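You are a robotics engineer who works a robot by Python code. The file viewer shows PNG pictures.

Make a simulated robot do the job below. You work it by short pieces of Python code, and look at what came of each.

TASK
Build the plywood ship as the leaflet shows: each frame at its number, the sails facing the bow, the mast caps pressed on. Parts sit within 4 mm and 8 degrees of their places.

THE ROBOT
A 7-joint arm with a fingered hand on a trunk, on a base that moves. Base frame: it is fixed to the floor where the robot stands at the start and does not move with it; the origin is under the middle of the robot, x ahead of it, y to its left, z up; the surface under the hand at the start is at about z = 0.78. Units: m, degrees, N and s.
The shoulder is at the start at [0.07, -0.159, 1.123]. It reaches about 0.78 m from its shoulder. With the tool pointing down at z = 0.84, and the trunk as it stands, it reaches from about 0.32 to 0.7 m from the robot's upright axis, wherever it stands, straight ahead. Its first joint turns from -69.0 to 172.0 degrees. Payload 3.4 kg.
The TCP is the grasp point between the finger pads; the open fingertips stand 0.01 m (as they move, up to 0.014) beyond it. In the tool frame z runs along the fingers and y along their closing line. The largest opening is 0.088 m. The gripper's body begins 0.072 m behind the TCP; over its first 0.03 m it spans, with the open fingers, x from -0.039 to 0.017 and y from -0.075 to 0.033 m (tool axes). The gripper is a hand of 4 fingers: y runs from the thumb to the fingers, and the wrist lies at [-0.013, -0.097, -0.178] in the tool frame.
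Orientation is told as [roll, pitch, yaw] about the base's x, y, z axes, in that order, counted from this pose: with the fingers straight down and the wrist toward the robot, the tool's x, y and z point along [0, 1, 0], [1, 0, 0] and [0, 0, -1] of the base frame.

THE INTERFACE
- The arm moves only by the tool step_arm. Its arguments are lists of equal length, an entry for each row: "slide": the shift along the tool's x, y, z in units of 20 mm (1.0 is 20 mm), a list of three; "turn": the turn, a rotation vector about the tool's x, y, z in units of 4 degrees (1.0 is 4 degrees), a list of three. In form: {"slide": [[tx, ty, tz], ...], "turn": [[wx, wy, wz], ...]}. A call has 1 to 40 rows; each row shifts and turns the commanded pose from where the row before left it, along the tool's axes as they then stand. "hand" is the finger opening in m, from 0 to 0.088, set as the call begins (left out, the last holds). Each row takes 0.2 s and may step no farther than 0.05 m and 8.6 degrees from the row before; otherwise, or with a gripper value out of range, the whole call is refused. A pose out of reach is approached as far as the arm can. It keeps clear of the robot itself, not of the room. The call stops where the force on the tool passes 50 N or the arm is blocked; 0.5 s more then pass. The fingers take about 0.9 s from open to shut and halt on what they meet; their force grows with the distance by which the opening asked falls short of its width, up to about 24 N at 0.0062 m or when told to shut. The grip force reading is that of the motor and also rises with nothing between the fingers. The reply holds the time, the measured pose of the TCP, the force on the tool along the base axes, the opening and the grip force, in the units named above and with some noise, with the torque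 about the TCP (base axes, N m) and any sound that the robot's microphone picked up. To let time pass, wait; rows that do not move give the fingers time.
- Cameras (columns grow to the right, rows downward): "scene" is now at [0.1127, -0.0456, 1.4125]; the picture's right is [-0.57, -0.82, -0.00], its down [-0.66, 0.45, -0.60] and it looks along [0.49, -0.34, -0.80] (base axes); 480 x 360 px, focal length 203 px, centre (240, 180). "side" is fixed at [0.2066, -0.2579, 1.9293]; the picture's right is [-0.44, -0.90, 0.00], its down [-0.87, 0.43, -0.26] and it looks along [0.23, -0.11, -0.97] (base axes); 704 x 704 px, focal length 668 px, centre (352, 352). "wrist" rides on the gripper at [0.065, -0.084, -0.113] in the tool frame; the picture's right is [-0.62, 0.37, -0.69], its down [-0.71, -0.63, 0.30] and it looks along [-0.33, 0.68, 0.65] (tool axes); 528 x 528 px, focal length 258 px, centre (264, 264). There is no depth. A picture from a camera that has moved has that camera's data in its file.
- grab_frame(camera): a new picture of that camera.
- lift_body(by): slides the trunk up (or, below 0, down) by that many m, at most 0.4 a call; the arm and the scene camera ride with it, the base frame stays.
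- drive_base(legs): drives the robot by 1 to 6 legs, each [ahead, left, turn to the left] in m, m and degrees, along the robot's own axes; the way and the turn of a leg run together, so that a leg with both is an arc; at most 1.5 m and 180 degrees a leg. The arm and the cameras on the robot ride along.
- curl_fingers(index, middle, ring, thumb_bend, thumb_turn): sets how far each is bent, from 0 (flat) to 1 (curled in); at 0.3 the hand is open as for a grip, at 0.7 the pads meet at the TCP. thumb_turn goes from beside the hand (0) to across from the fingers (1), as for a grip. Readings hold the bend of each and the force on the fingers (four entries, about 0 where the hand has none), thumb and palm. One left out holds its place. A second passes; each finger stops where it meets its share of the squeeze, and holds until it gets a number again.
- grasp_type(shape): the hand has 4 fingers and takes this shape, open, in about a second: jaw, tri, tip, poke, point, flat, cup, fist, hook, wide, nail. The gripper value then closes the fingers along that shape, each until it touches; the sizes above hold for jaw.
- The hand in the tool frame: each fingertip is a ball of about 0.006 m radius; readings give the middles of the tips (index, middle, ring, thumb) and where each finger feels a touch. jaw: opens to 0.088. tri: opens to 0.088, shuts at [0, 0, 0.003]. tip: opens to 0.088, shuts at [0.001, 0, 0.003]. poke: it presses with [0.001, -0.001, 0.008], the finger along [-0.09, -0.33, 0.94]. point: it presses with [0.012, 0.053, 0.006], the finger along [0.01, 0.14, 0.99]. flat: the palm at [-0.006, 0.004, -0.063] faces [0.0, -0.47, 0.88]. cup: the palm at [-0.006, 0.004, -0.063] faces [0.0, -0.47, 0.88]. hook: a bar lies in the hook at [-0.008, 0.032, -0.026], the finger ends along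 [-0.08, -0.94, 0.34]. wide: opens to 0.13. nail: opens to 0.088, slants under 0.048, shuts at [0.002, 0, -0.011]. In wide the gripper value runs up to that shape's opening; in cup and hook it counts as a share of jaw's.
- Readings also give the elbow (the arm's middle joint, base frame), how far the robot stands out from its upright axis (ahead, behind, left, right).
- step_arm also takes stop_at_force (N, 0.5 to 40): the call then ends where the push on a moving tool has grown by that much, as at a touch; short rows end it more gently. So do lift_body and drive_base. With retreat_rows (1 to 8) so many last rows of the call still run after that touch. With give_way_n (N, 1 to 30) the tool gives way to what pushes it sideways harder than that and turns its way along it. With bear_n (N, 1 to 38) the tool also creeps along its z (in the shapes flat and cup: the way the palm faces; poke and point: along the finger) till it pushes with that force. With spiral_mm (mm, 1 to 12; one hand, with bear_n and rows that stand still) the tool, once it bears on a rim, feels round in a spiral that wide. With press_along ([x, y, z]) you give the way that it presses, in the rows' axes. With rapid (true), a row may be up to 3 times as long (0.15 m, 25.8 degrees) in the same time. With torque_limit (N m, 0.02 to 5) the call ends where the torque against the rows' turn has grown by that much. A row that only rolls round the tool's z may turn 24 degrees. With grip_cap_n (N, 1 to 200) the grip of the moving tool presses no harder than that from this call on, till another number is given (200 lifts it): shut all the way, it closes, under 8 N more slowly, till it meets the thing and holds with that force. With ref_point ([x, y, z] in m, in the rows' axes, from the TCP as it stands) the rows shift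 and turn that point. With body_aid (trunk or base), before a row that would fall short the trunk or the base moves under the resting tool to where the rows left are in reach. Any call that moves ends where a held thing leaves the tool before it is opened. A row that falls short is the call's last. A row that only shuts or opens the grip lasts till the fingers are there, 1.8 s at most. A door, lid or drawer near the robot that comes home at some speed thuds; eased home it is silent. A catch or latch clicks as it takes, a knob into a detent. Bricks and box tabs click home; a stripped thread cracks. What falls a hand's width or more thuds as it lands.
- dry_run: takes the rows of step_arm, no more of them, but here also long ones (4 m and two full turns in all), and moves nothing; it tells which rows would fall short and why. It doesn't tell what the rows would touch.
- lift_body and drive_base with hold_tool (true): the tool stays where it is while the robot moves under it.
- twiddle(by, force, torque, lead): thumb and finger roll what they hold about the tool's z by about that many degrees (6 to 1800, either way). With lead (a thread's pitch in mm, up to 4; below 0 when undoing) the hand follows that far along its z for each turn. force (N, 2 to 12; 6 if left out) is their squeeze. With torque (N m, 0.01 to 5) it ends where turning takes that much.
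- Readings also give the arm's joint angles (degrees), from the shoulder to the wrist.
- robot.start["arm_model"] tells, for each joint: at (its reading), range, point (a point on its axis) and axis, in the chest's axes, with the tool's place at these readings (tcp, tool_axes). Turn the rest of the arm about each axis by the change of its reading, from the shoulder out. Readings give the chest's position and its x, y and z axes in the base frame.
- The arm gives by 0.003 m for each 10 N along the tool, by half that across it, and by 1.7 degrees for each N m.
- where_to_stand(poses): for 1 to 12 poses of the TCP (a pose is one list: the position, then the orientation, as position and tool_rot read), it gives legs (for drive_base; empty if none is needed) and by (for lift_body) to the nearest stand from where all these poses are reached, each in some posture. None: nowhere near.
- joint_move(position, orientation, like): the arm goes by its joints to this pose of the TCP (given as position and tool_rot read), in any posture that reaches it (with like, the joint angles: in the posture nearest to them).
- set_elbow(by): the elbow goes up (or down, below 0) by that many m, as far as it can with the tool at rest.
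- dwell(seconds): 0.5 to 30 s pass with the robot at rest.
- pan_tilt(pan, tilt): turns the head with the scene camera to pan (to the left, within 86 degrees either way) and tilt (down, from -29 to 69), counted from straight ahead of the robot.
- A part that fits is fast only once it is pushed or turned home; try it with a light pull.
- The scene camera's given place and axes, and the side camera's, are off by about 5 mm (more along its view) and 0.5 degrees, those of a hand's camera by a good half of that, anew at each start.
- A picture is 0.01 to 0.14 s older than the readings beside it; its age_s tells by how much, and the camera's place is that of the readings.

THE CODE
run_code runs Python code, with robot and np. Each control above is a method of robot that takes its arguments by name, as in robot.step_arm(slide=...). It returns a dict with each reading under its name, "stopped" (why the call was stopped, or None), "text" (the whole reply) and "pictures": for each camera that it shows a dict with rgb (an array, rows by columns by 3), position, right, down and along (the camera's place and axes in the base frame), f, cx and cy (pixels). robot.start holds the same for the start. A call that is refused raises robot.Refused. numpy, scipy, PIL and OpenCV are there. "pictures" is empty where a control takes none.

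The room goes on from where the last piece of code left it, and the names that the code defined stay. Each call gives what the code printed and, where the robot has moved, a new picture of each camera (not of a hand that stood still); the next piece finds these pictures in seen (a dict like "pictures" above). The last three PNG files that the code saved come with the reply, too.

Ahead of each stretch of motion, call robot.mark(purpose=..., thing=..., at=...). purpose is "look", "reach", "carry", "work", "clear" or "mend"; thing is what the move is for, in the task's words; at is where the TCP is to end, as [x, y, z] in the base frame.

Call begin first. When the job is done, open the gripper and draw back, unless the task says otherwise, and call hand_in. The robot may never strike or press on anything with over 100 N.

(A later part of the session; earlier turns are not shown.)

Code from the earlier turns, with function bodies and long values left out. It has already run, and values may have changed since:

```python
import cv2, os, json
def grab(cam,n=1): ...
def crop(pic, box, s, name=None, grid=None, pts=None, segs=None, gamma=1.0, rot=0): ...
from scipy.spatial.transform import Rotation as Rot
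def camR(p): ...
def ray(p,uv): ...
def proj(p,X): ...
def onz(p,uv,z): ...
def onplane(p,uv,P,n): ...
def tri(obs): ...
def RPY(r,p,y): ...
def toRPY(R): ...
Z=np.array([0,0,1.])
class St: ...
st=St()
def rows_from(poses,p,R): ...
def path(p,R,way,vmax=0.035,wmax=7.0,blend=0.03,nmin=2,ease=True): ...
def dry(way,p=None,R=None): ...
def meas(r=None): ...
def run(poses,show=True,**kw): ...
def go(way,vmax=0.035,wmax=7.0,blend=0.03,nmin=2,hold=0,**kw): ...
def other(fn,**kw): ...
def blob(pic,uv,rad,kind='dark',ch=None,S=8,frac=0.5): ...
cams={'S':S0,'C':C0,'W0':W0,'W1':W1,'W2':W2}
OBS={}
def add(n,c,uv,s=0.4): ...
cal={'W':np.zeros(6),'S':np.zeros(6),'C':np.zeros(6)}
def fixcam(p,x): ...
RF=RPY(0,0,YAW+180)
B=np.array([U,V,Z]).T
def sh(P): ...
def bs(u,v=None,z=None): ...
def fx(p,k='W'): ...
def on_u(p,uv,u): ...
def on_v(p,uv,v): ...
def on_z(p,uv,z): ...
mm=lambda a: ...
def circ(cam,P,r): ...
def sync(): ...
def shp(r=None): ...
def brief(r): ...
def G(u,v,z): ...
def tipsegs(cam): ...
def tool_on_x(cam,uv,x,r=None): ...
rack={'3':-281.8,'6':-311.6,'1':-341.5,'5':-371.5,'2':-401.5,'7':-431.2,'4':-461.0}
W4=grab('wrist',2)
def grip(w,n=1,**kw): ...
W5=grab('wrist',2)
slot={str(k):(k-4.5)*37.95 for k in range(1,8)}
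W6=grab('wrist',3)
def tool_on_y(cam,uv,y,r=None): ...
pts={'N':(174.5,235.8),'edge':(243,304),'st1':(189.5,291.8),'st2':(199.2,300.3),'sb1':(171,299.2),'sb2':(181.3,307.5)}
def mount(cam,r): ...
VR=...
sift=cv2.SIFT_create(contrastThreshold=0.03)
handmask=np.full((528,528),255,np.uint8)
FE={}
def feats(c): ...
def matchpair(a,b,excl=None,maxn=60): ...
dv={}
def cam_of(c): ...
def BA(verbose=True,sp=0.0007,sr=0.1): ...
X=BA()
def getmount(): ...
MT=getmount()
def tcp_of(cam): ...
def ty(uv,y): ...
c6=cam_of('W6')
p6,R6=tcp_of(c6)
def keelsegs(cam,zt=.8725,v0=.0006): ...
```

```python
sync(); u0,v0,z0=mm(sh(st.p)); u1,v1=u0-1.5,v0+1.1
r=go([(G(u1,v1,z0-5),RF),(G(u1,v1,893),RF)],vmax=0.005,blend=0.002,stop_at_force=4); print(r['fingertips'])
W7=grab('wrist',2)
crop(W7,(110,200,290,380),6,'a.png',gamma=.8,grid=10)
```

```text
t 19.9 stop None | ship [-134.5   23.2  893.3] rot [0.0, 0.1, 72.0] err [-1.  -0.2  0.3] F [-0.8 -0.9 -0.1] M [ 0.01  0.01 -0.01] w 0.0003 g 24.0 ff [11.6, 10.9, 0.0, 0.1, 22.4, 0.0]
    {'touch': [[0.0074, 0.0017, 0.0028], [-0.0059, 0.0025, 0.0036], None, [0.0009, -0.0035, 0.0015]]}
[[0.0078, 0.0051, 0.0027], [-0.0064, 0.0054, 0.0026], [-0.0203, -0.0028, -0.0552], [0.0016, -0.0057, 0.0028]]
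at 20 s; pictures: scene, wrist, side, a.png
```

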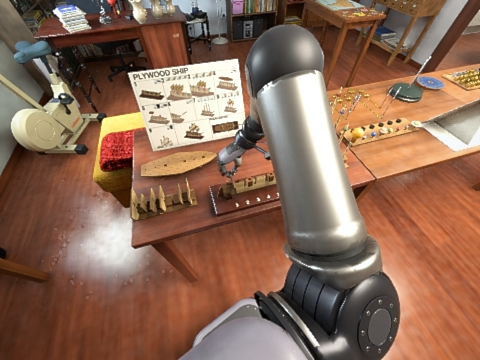

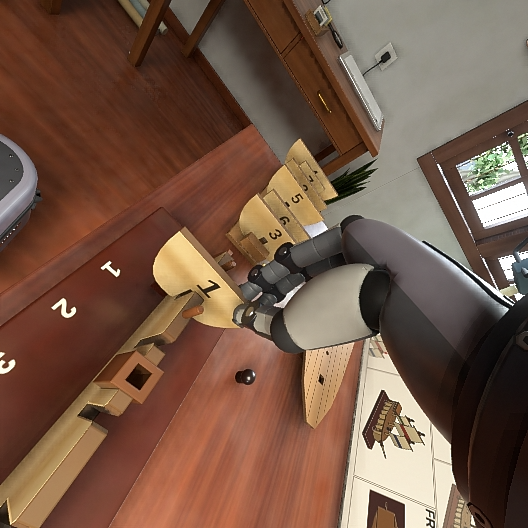

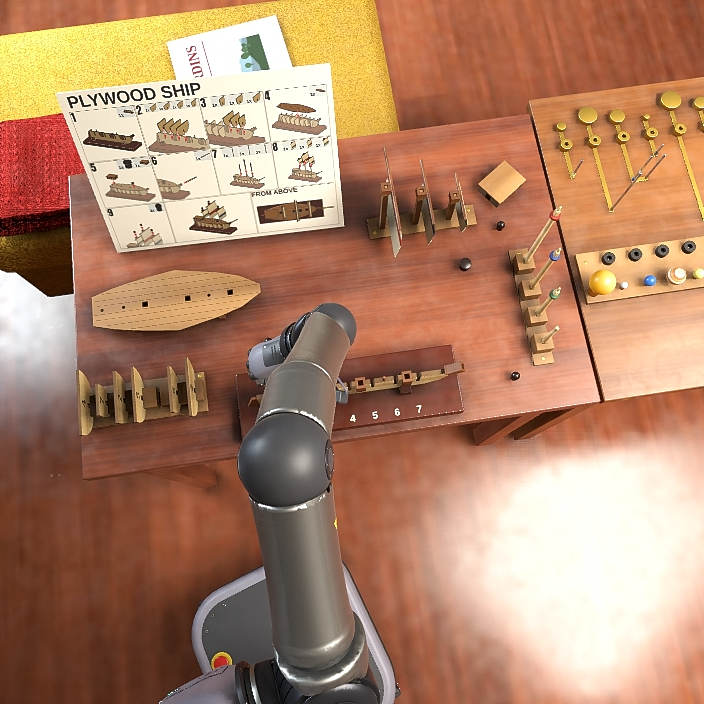

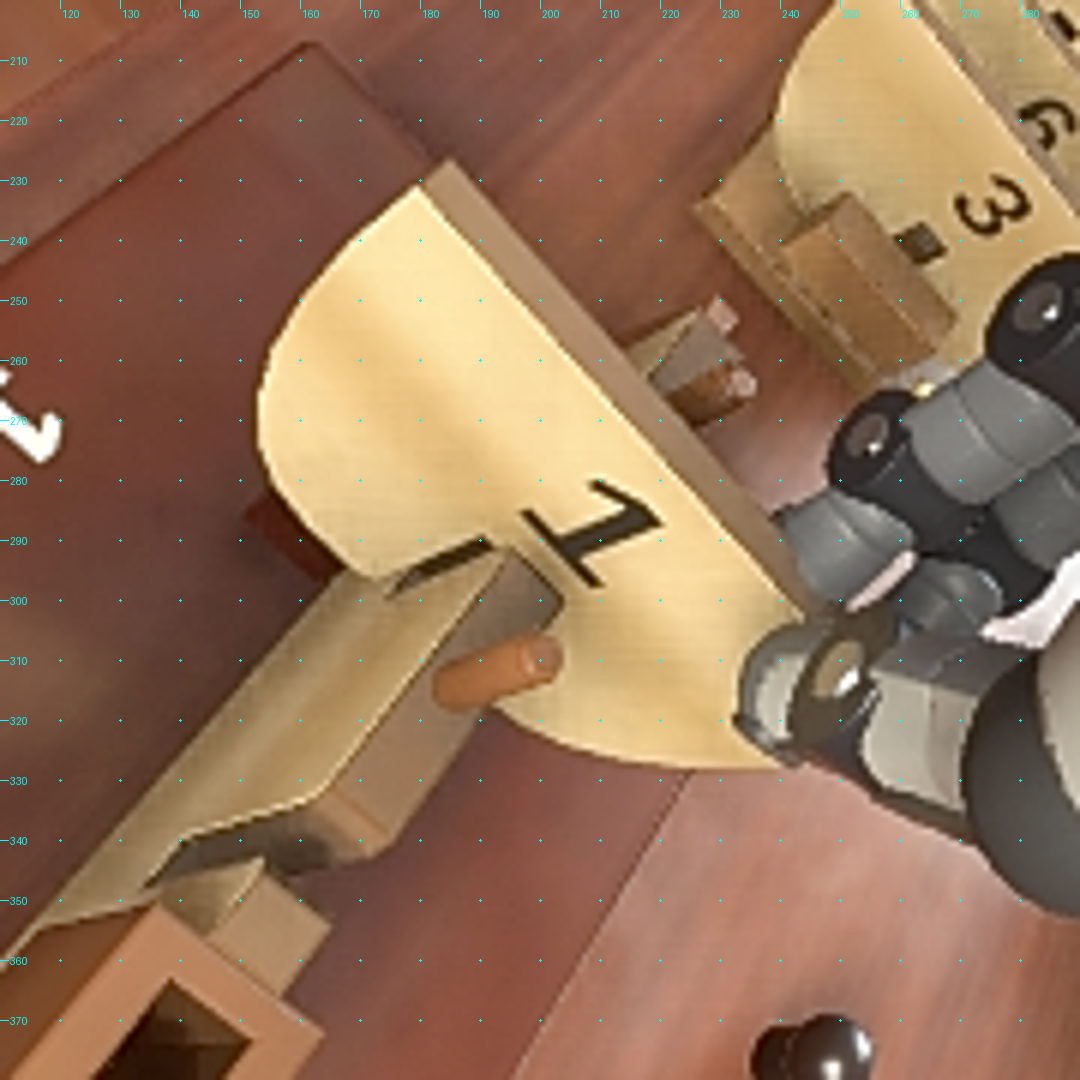

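```python
for k,uv in {'N':(179.3,230.7),'edge':(244,302),'st1':(191,289),'sb1':(171.5,296.7)}.items(): print(k,mm(ty(uv,-.003)))
p=st.p.copy()
r=go([(p-Z*0.027,RF)],vmax=0.004,stop_at_force=6); print(r['fingertips'])
W8=grab('wrist',2)
crop(W8,(110,200,290,380),6,'a.png',gamma=.8,grid=10)
```

```text
N [59.7 -3.  -6.4]
edge [ 7.4 -3.  -3.7]
st1 [28.7 -3.  25.8]
sb1 [29.7 -3.  50.4]
t 22.6 stop stopped in row 10: the force on the tool changed by as much as was asked; the commanded pose now lies on the row's line, as far along as the tool got | ship [-134.2   24.   869.4] rot [0.0, 0.1, 72.0] err [0. 0. 0.] F [0.9 1.4 2.2] M [0.   0.   0.02] w 0.0003 g 23.7 ff [10.8, 11.9, 0.0, 0.1, 23.5, 0.0]
    {'touch': [[0.0062, 0.002, 0.0032], [-0.006, 0.0019, 0.0037], None, [0.0013, -0.0033, 0.0021]], 'stopped in row 10': "the force on the tool changed by as much as was asked; the commanded pose now lies on the row's line, as far along as the tool got"}
[[0.0059, 0.0048, 0.0024], [-0.0064, 0.0054, 0.0026], [-0.0203, -0.0028, -0.0552], [0.0016, -0.0057, 0.0028]]
at 23 s; pictures: scene, wrist, side, a.png
```

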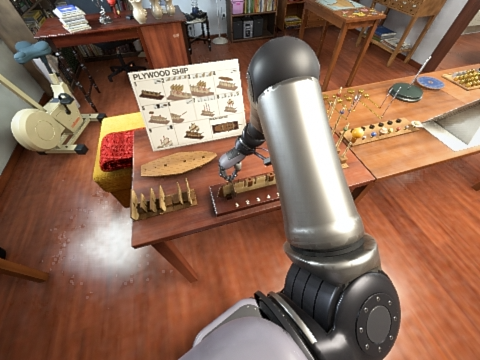

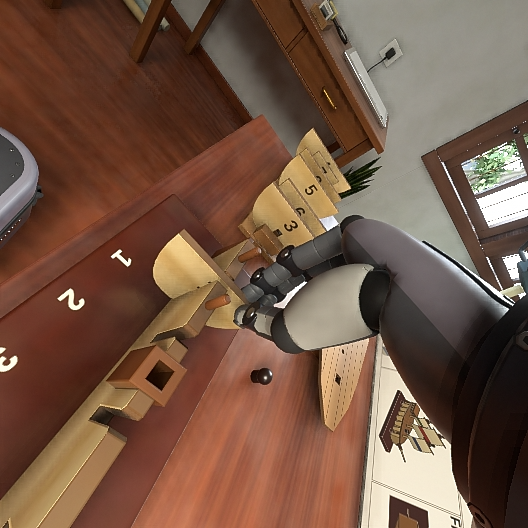

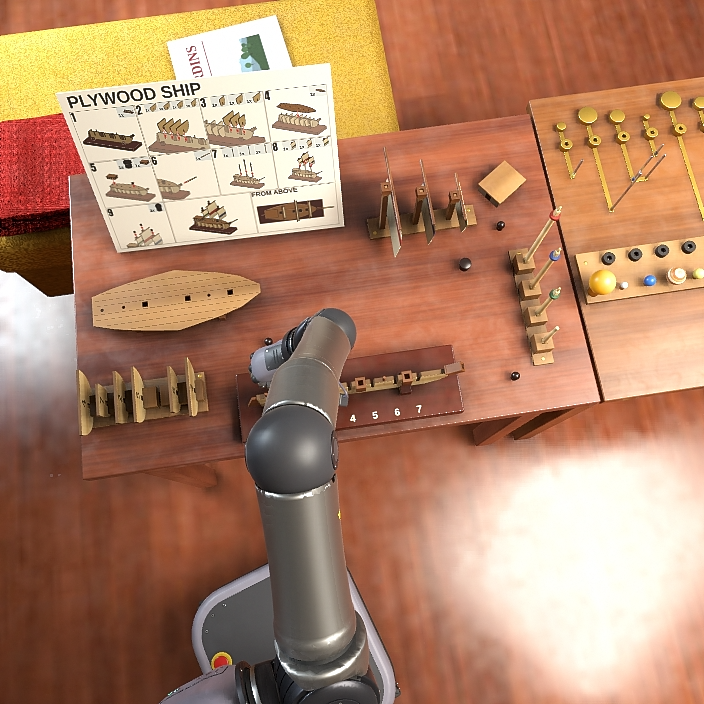

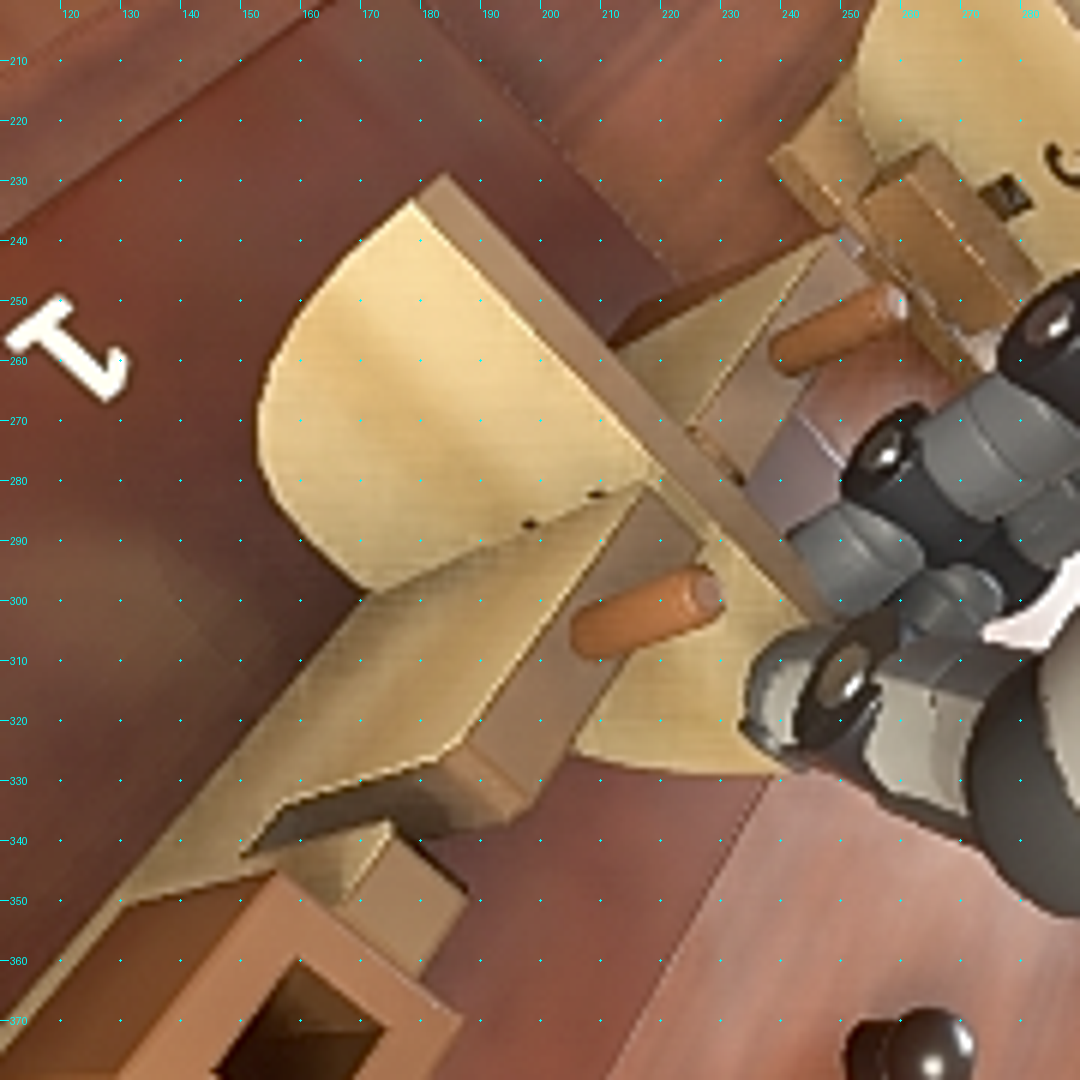

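```python
for k,uv in {'N':(178.5,233.3),'edge':(244,303),'sb1':(171.5,299.2)}.items(): print(k,mm(ty(uv,-.003)))
robot.mark(purpose='work',thing='frame 1',at=st.p.tolist())
p=st.p.copy()
r=run([(p-Z*0.0015,st.R),(p-Z*0.003,st.R),(p-Z*0.003,st.R),(p-Z*0.003,st.R)]); print(r['fingertips'])
r=run([(p-Z*0.001,st.R),(p+Z*0.001,st.R),(p+Z*0.002,st.R),(p+Z*0.002,st.R),(p+Z*0.002,st.R)]); print(r['fingertips'])
W9=grab('wrist',2)
crop(W9,(110,200,290,380),6,'a.png',gamma=.8,grid=10)
```

```text
N [59.  -3.  -4.5]
edge [ 6.8 -3.  -3. ]
sb1 [28.  -3.  53.1]
t 23.8 stop None | ship [-133.4   23.6  867.6] rot [-0.1, 0.1, 72.0] err [ 0.8 -0.4  1.2] F [0.8 1.8 6.8] M [-0.02  0.03  0.03] w 0.0003 g 23.9 ff [11.0, 12.3, 0.0, 0.0, 24.7, 0.0]
    {'mean force': [1.33, -1.88, 8.02], 'touch': [[0.0063, 0.0022, 0.0036], [-0.0059, 0.001, 0.0027], None, [0.0002, -0.0034, 0.0021]]}
[[0.0059, 0.0048, 0.0024], [-0.0064, 0.0054, 0.0026], [-0.0203, -0.0028, -0.0552], [0.0004, -0.0053, 0.0018]]
t 24.9 stop None | ship [-133.7   23.5  871.4] rot [0.1, 0.0, 72.1] err [ 0.5 -0.6  0. ] F [ 1.   0.3 -0.7] M [ 0.   -0.04  0.04] w 0.0003 g 24.0 ff [9.7, 11.8, 0.1, 0.0, 23.0, 0.0]
    {'mean force': [-0.64, -1.32, -0.9], 'touch': [[0.0051, 0.0025, 0.0027], [-0.0069, 0.0025, 0.0027], None, [0.0003, -0.0031, 0.0015]]}
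[[0.0051, 0.005, 0.0029], [-0.0072, 0.005, 0.0033], [-0.0203, -0.0028, -0.0552], [0.0004, -0.0053, 0.0018]]
at 25 s; pictures: scene, wrist, side, a.png
```

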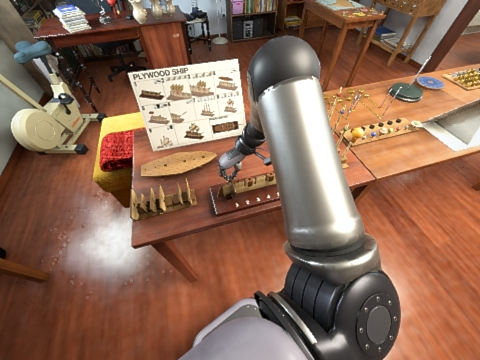

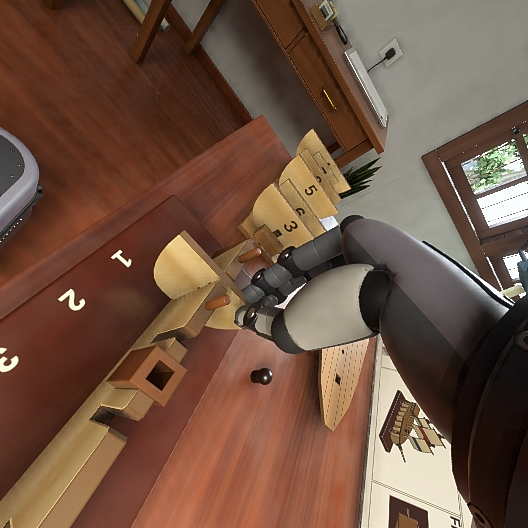

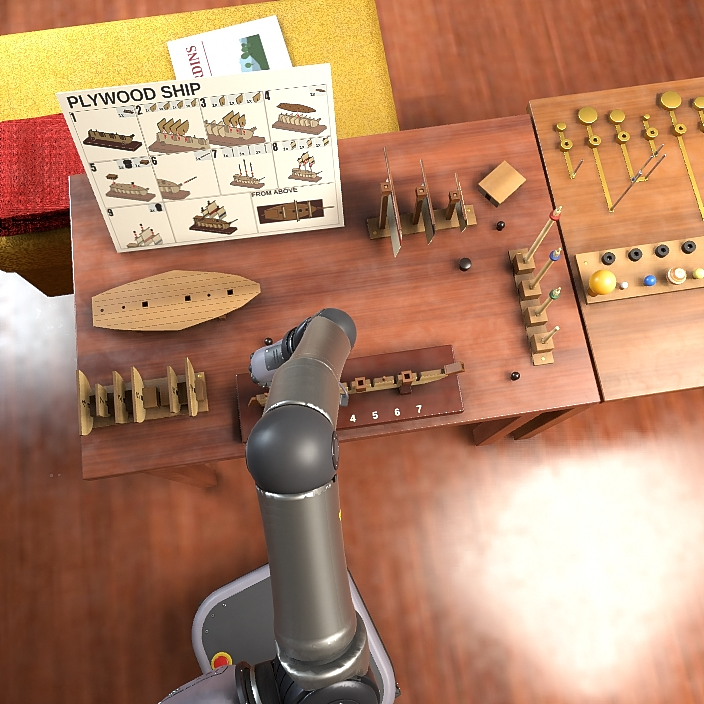

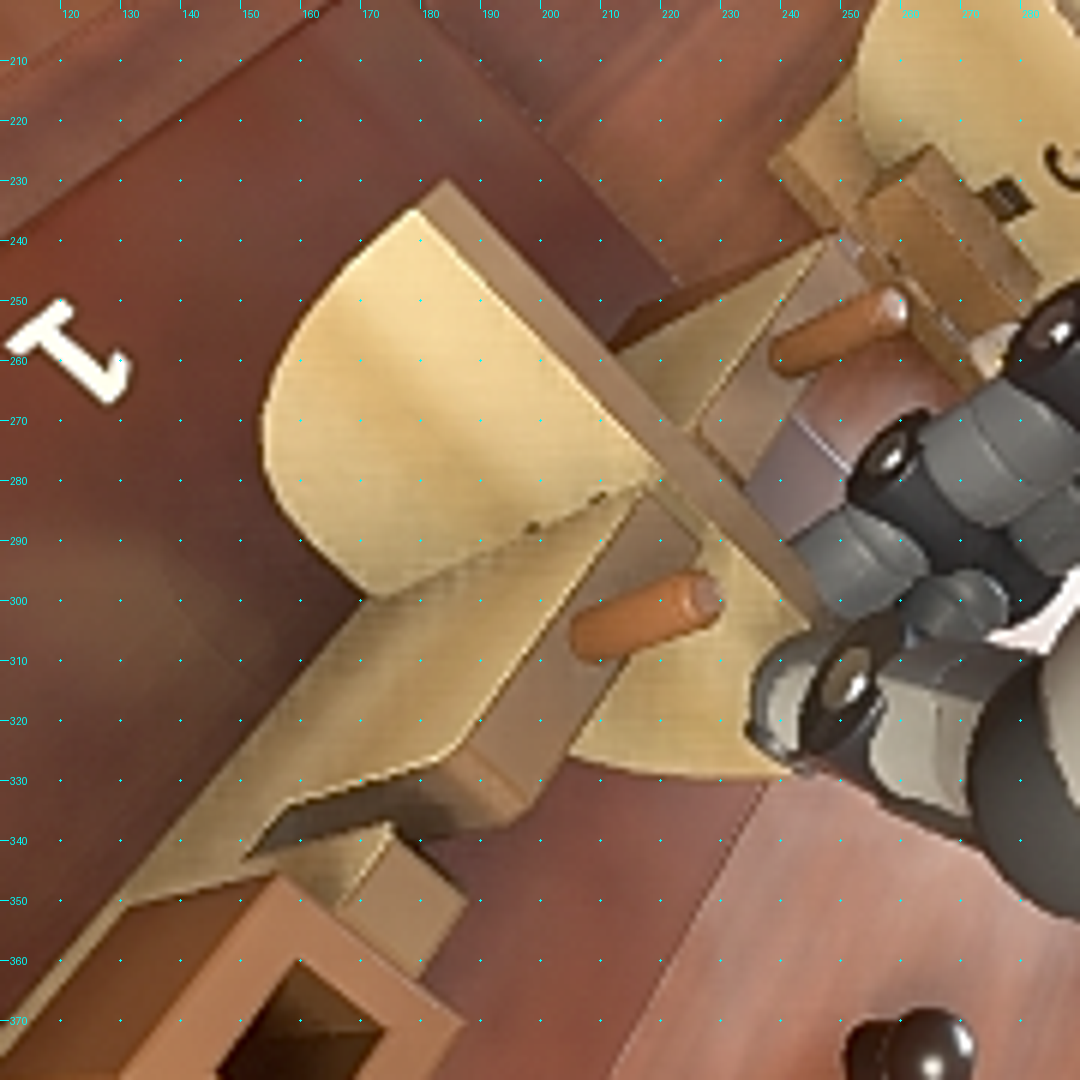

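```python
print(mm(sh(tcp_of(fx(W8))[0])),mm(sh(tcp_of(fx(W9))[0])))
p=st.p.copy()
r=run([(p+Z*0.001,st.R),(p+Z*0.002,st.R),(p+Z*0.002,st.R),(p+Z*0.002,st.R)]); print(r['fingertips'])
W10=grab('wrist',2); print(mm(sh(tcp_of(fx(W10))[0])))
crop(W10,(110,200,290,380),6,'a.png',gamma=.8,grid=10)
```

```text
[-133.7   23.4  869.9] [-134.8   23.6  869. ]
t 25.9 stop None | ship [-133.8   23.8  873.5] rot [-0.1, 0.1, 72.2] err [ 0.4 -0.2  0.1] F [ 0.3 -1.  -1.4] M [0.01 0.01 0.01] w 0.0003 g 23.9 ff [9.9, 12.0, 0.0, 0.0, 22.5, 0.0]
    {'mean force': [-1.76, -0.76, -1.42], 'touch': [[0.0061, 0.002, 0.0033], [-0.0075, 0.0018, 0.0036], None, [0.0005, -0.0021, 0.0016]]}
[[0.0051, 0.005, 0.0029], [-0.0072, 0.005, 0.0033], [-0.0203, -0.0028, -0.0552], [0.0004, -0.0053, 0.0018]]
[-132.9   23.3  872. ]
at 26 s; pictures: scene, wrist, side, a.png
```

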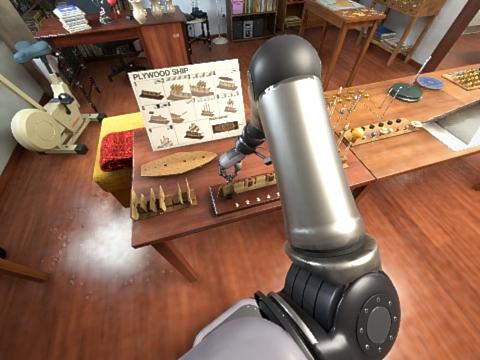

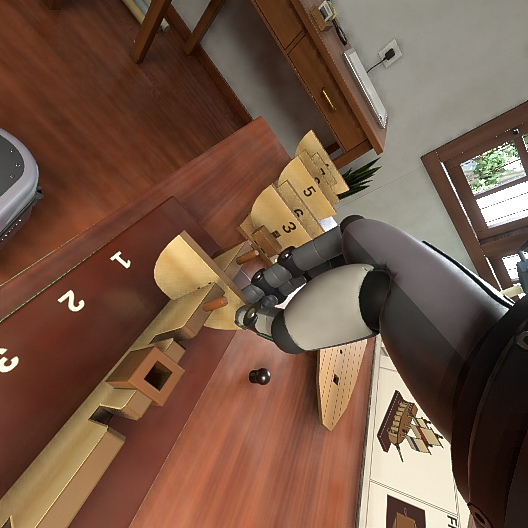

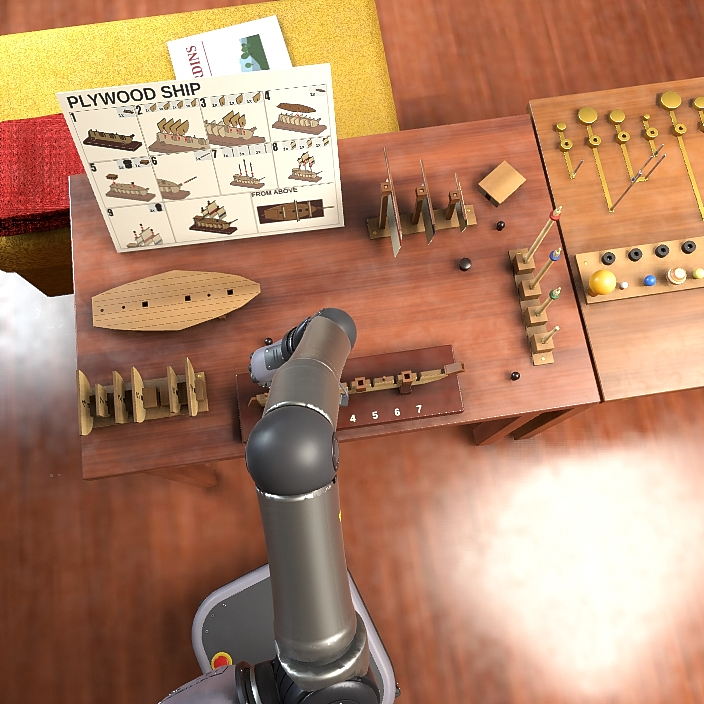

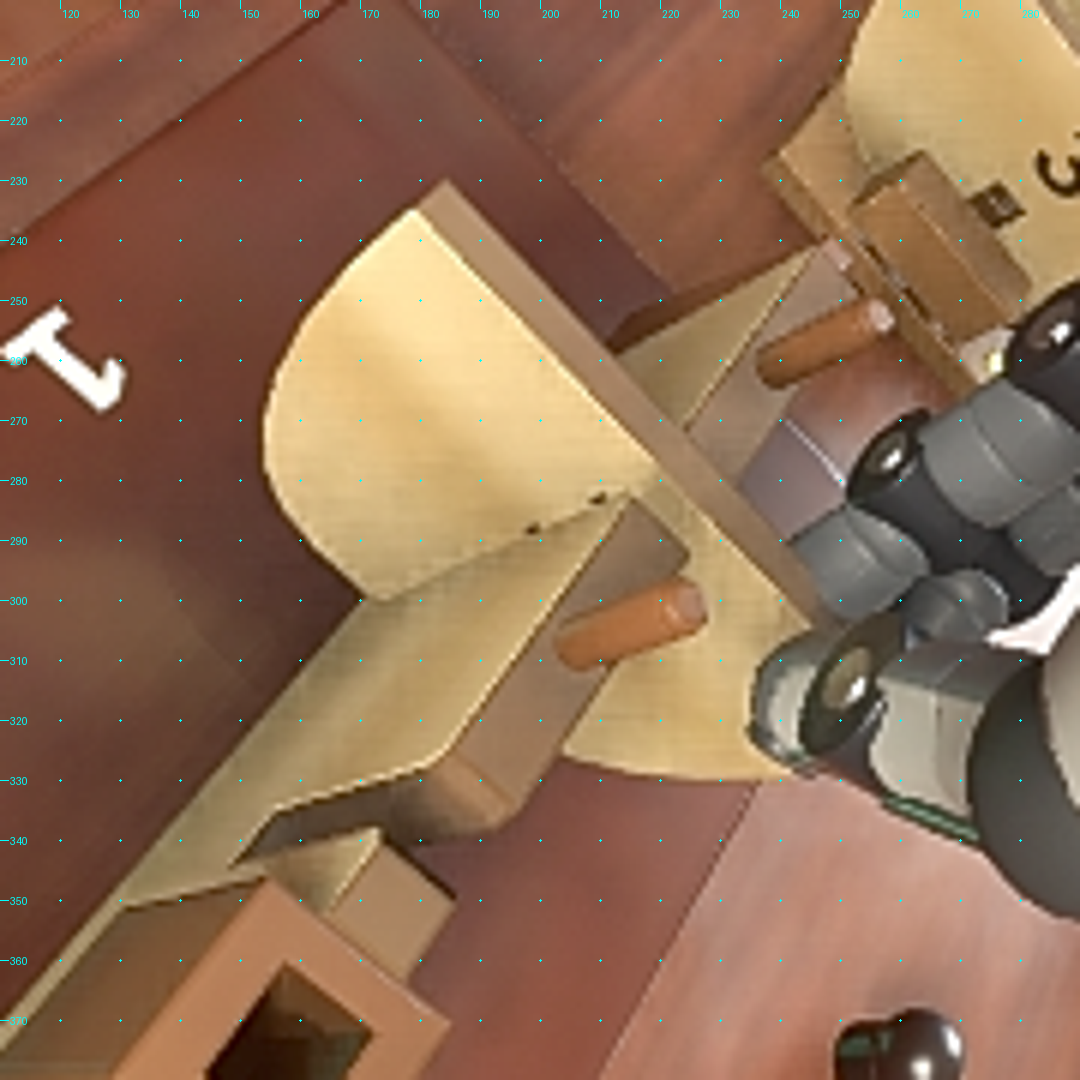

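```python
p=st.p.copy()
r=run([(p-Z*d/1000,st.R) for d in (2,4,6,8,9.5,9.5,9.5)]); print(r['fingertips'])
W11=grab('wrist',2); print(mm(sh(tcp_of(fx(W11))[0])))
crop(W11,(110,200,290,380),6,'a.png',gamma=.8,grid=10)
```

```text
t 27.3 stop None | ship [-133.4   23.4  868.3] rot [-0.4, -0.1, 72.1] err [ 0.7 -0.6  4.4] F [ 0.1  2.1 11.9] M [-0.   -0.02  0.04] w 0.0004 g 24.1 ff [10.9, 13.1, 0.0, 0.0, 25.8, 0.0]
    {'mean force': [1.42, -2.02, 12.18], 'touch': [[0.005, 0.0021, 0.0034], [-0.0068, 0.0013, 0.0036], None, [-0.0015, -0.0037, 0.0016]]}
[[0.0051, 0.005, 0.0029], [-0.0072, 0.005, 0.0033], [-0.0203, -0.0028, -0.0552], [-0.0009, -0.0055, 0.0016]]
[-133.9   24.6  868. ]
at 27 s; pictures: scene, wrist, side, a.png
```

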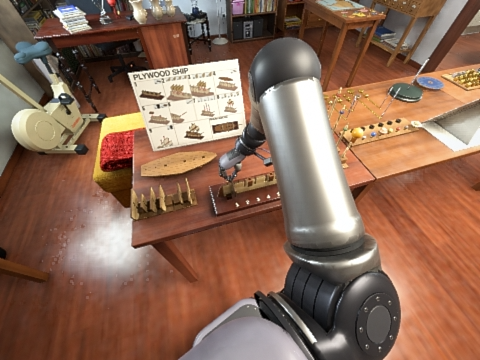

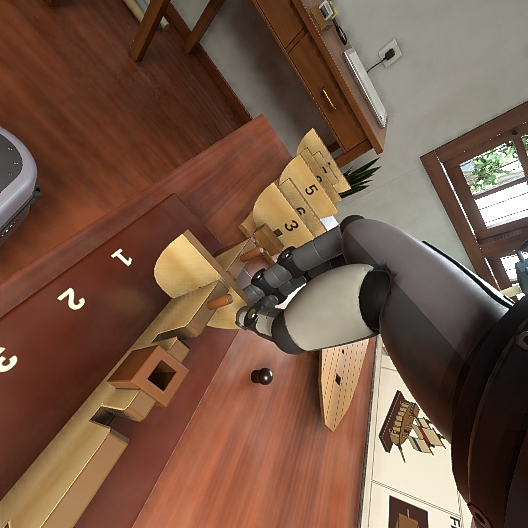

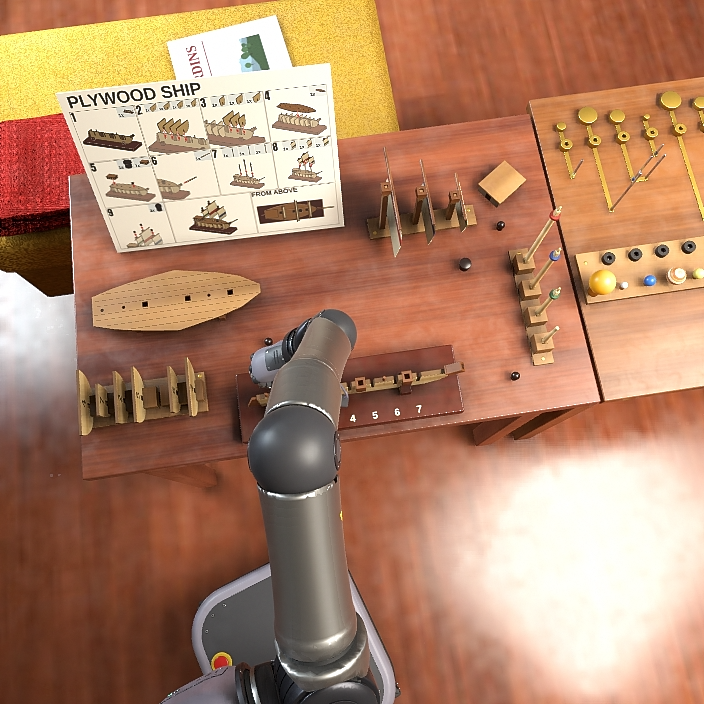

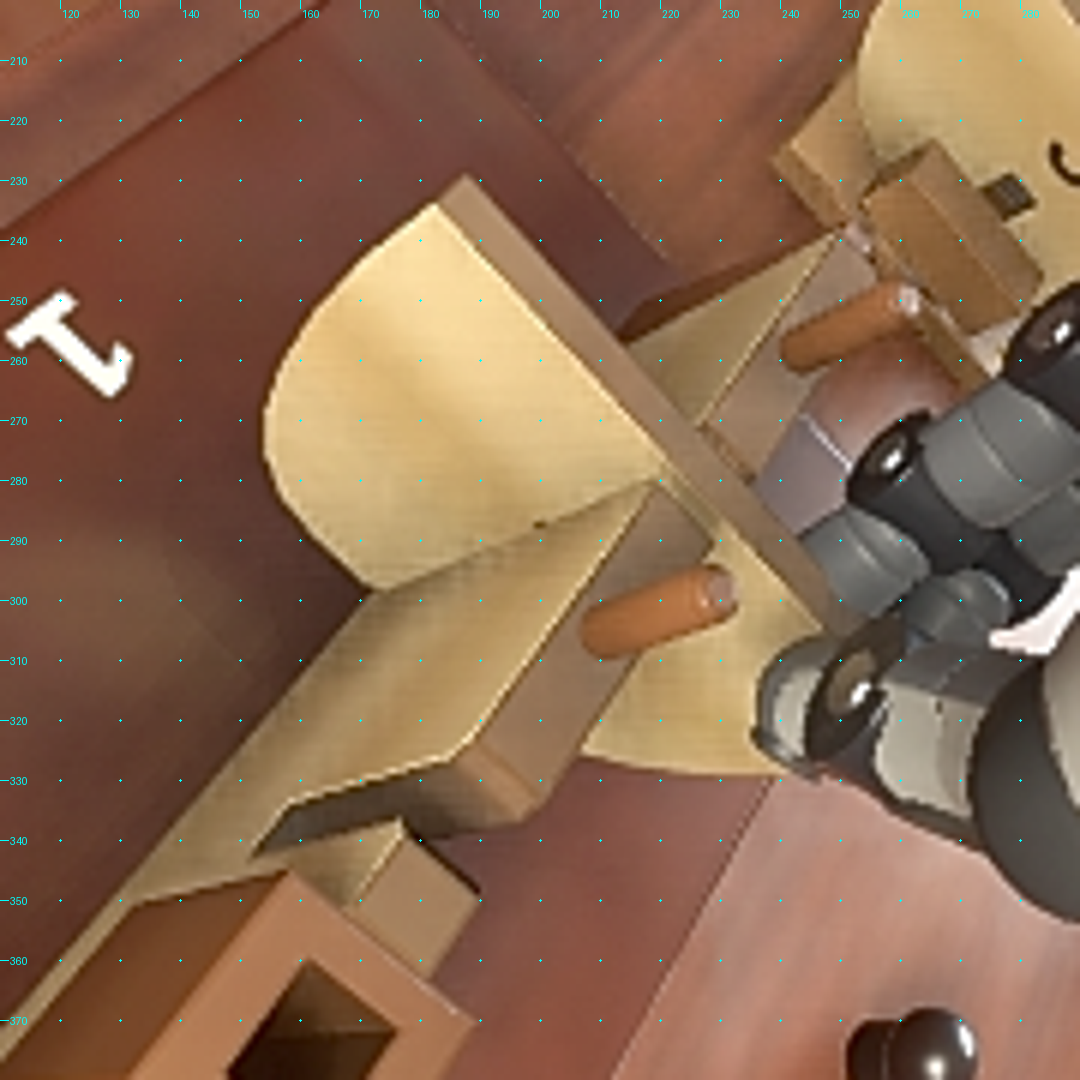

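```python
RV=41.0
def est(cam=None):
    "mean of the two pose readings"
    p,R=meas(); cam=cam or grab('wrist',1); q,Q=tcp_of(fx(cam))
    return (p+q)/2, Rot.from_matrix(np.array([R,Q])).mean().as_matrix()
robot.mark(purpose='clear',thing='frame 1',at=G(slot['1'],24,900).tolist())
p=st.p+Z*0.005
r=run([(st.p+Z*.003,st.R),(p,st.R),(p,st.R)],hand=0.012)
robot.mark(purpose='reach',thing='frame 2',at=G(rack['2'],RV+25,843).tolist())
u0,v0,z0=mm(sh(st.p))
r=go([(G(u0,v0+3,915),RF),(G(rack['2']+0.7,RV+25,905),RF),(G(rack['2']+0.7,RV+25,866),RF)],vmax=0.035,blend=[0.02,0.025],hold=1)
W12=grab('wrist',2); w=fx(W12); print(mm(sh(tcp_of(w)[0])))
crop(W12,(120,200,340,420),5,'a.png',segs=tipsegs(w),gamma=.8,grid=10)
crop(grab('scene',3),(200,145,330,225),8,'b.png')
```

```text
t 28.5 stop None | ship [-133.2   23.5  867.9] rot [-0.1, 0.0, 72.0] err [ 0.9 -0.5 -1. ] F [-0.4 -0.3 -0.4] M [0.02 0.02 0.04] w 0.0118 g 0.0 ff [0.0, 0.1, 0.0, 0.0, 0.1, 0.1]
t 31.7 stop None | ship [-400.4   66.7  865.2] rot [0.1, -0.2, 72.2] err [ 0.4  0.7 -0.8] F [-0.2  0.6 -0.6] M [-0.03  0.02  0.  ] w 0.0126 g 0.1 ff [0.0, 0.0, 0.0, 0.0, 0.0, 0.0]
[-400.5   66.4  865.2]
at 32 s; pictures: scene, wrist, side, a.png, b.png
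```

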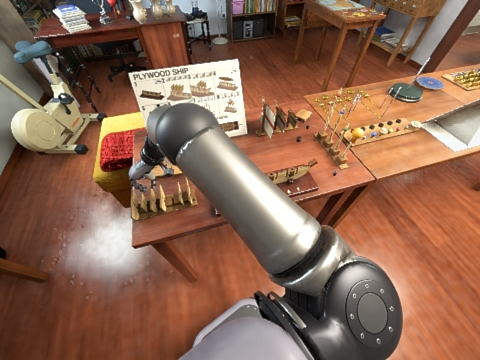

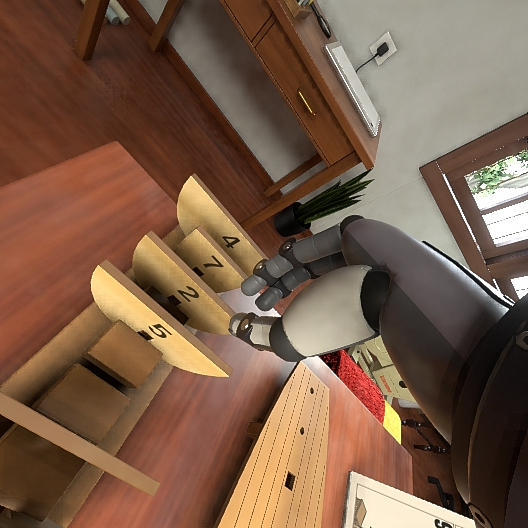

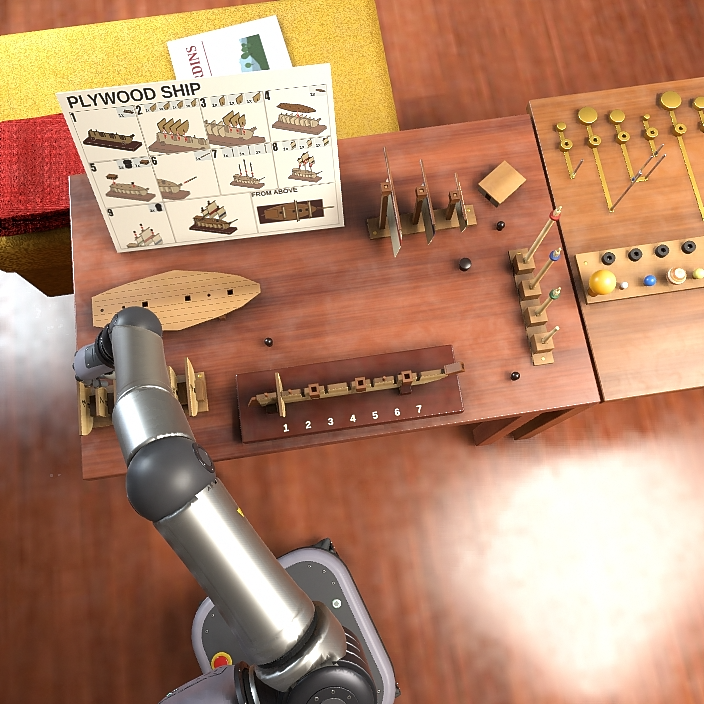

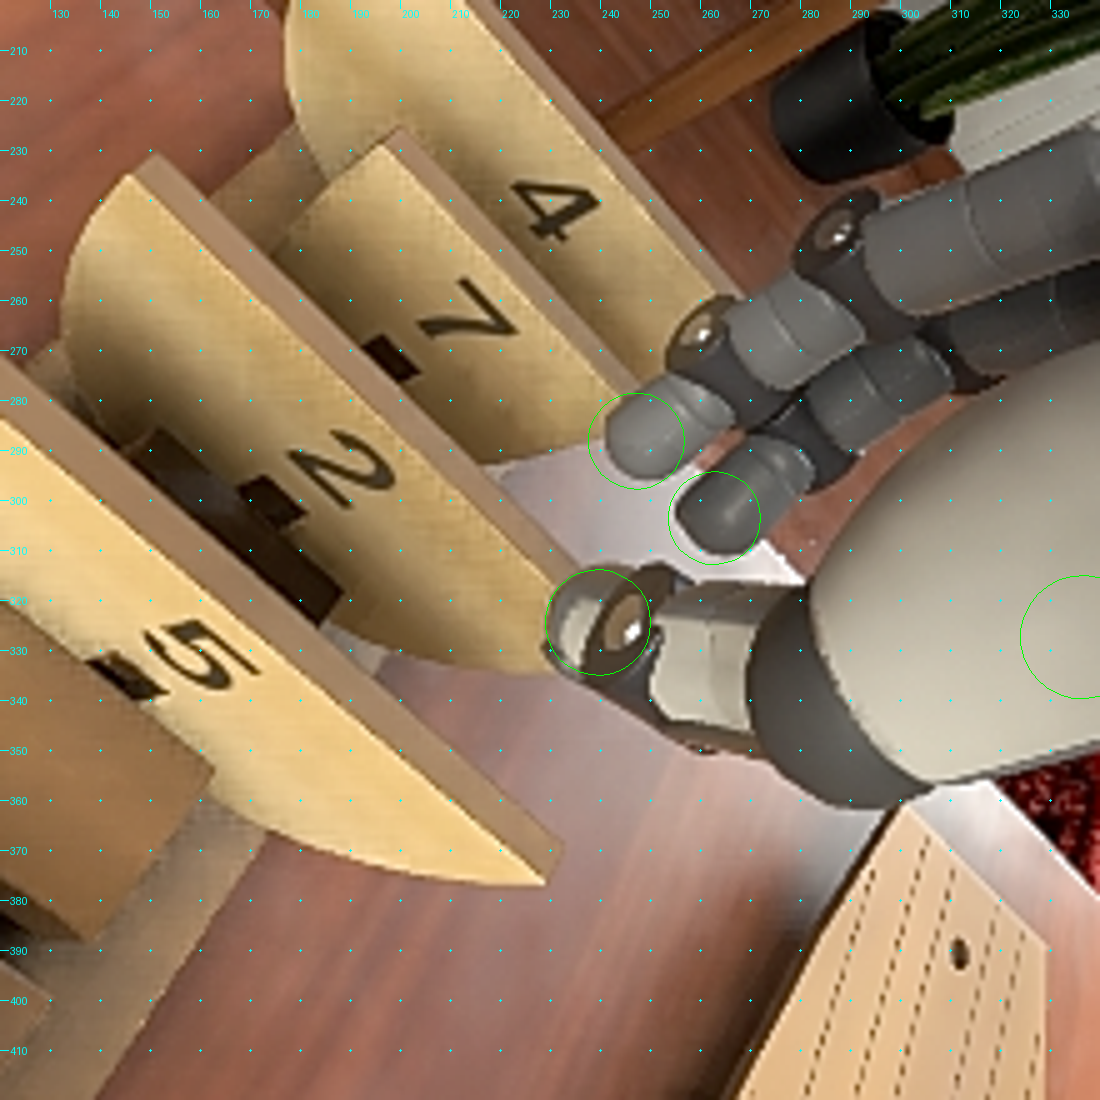

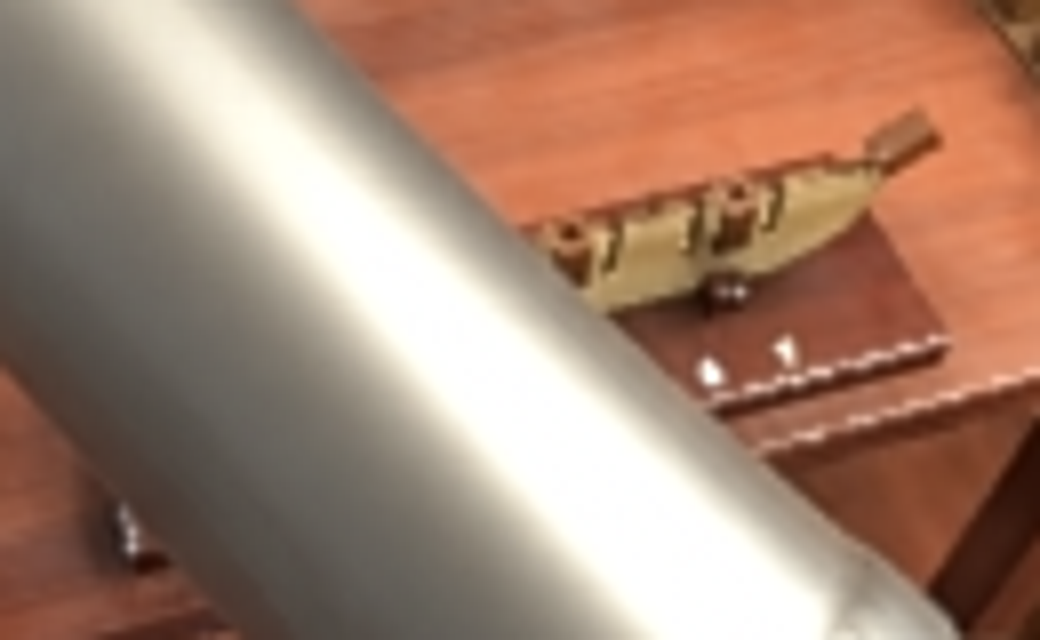

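```python
print(mm(on_z(w,(146,234.8),.845)),mm(on_z(w,(229,376.7),.8455)))
def pick_frame(k,voff,zg=842.5):
    r=go([(G(rack[k]+0.2,RV+voff,zg),RF)],vmax=0.012,stop_at_force=3)
    if r['stopped']: return False
    r=grip(0.0); print(r['fingertips'])
    return r['finger forces'][4]>15 and min(r['finger forces'][:2])>4
def carry_frame(k,voff):
    robot.mark(purpose='carry',thing='frame '+k,at=G(slot[k],voff,870).tolist())
    u0,v0,z0=mm(sh(st.p)); us=slot[k]-0.5
    r=go([(G(u0,v0,930),RF),(G(max(u0+60,-230),40,960),RF),(G(us,voff,960),RF),(G(us,voff,925),RF)],vmax=0.033,blend=[0.025,0.04,0.015],hold=1); print(r['fingertips'])
    c=grab('wrist',3); print('cam tcp',mm(sh(tcp_of(fx(c))[0])))
    crop(c,(90,190,290,390),7,'a.png',gamma=.9,grid=10,segs=keelsegs(fx(c)))
    return c
if pick_frame('2',25): Wc=carry_frame('2',25)
```

```text
[-399.4   -2.8  845. ] [-369.4   86.7  845.5]
t 33.3 stop None | ship [-400.8   65.6  842.4] rot [0.0, -0.2, 72.2] err [ 0.5 -0.4 -0.1] F [ 0.4 -1.1 -0.1] M [ 0.02 -0.02  0.02] w 0.0126 g 0.1 ff [0.0, 0.0, 0.0, 0.1, 0.0, 0.0]
t 35.1 stop None | ship [-400.9   65.5  842.1] rot [0.1, -0.3, 72.2] err [ 0.4 -0.5 -0.4] F [-1.3 -0.5 -0.1] M [-0.06  0.02  0.01] w 0.0 g 23.9 ff [13.1, 10.2, 0.0, 0.0, 21.9, 0.1]
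    {'mean force': [-0.06, 0.4, 0.17], 'touch': [[0.0066, 0.0022, 0.0042], [-0.0079, 0.0024, 0.0025], None, [0.0008, -0.0032, 0.0018]]}
[[0.007, 0.0046, 0.0038], [-0.0081, 0.0049, 0.0032], [-0.02, -0.0049, -0.0515], [0.0, -0.006, 0.0023]]
t 39.5 stop None | ship [-94.2  25.9 923. ] rot [0.0, -0.2, 72.2] err [ 1.2  0.9 -2. ] F [-0.8  0.2  0.1] M [-0.03  0.01 -0.03] w 0.0 g 24.0 ff [12.1, 10.3, 0.0, 0.0, 22.5, 0.1]
    {'touch': [[0.0067, 0.0017, 0.0028], [-0.0087, 0.0016, 0.0019], None, [-0.0009, -0.0031, 0.0011]]}
[[0.007, 0.0046, 0.0038], [-0.0081, 0.0049, 0.0032], [-0.0208, -0.004, -0.0554], [0.0, -0.006, 0.0023]]
cam tcp [-94.5  25.7 922.7]
at 39 s; pictures: scene, wrist, side, a.png
```

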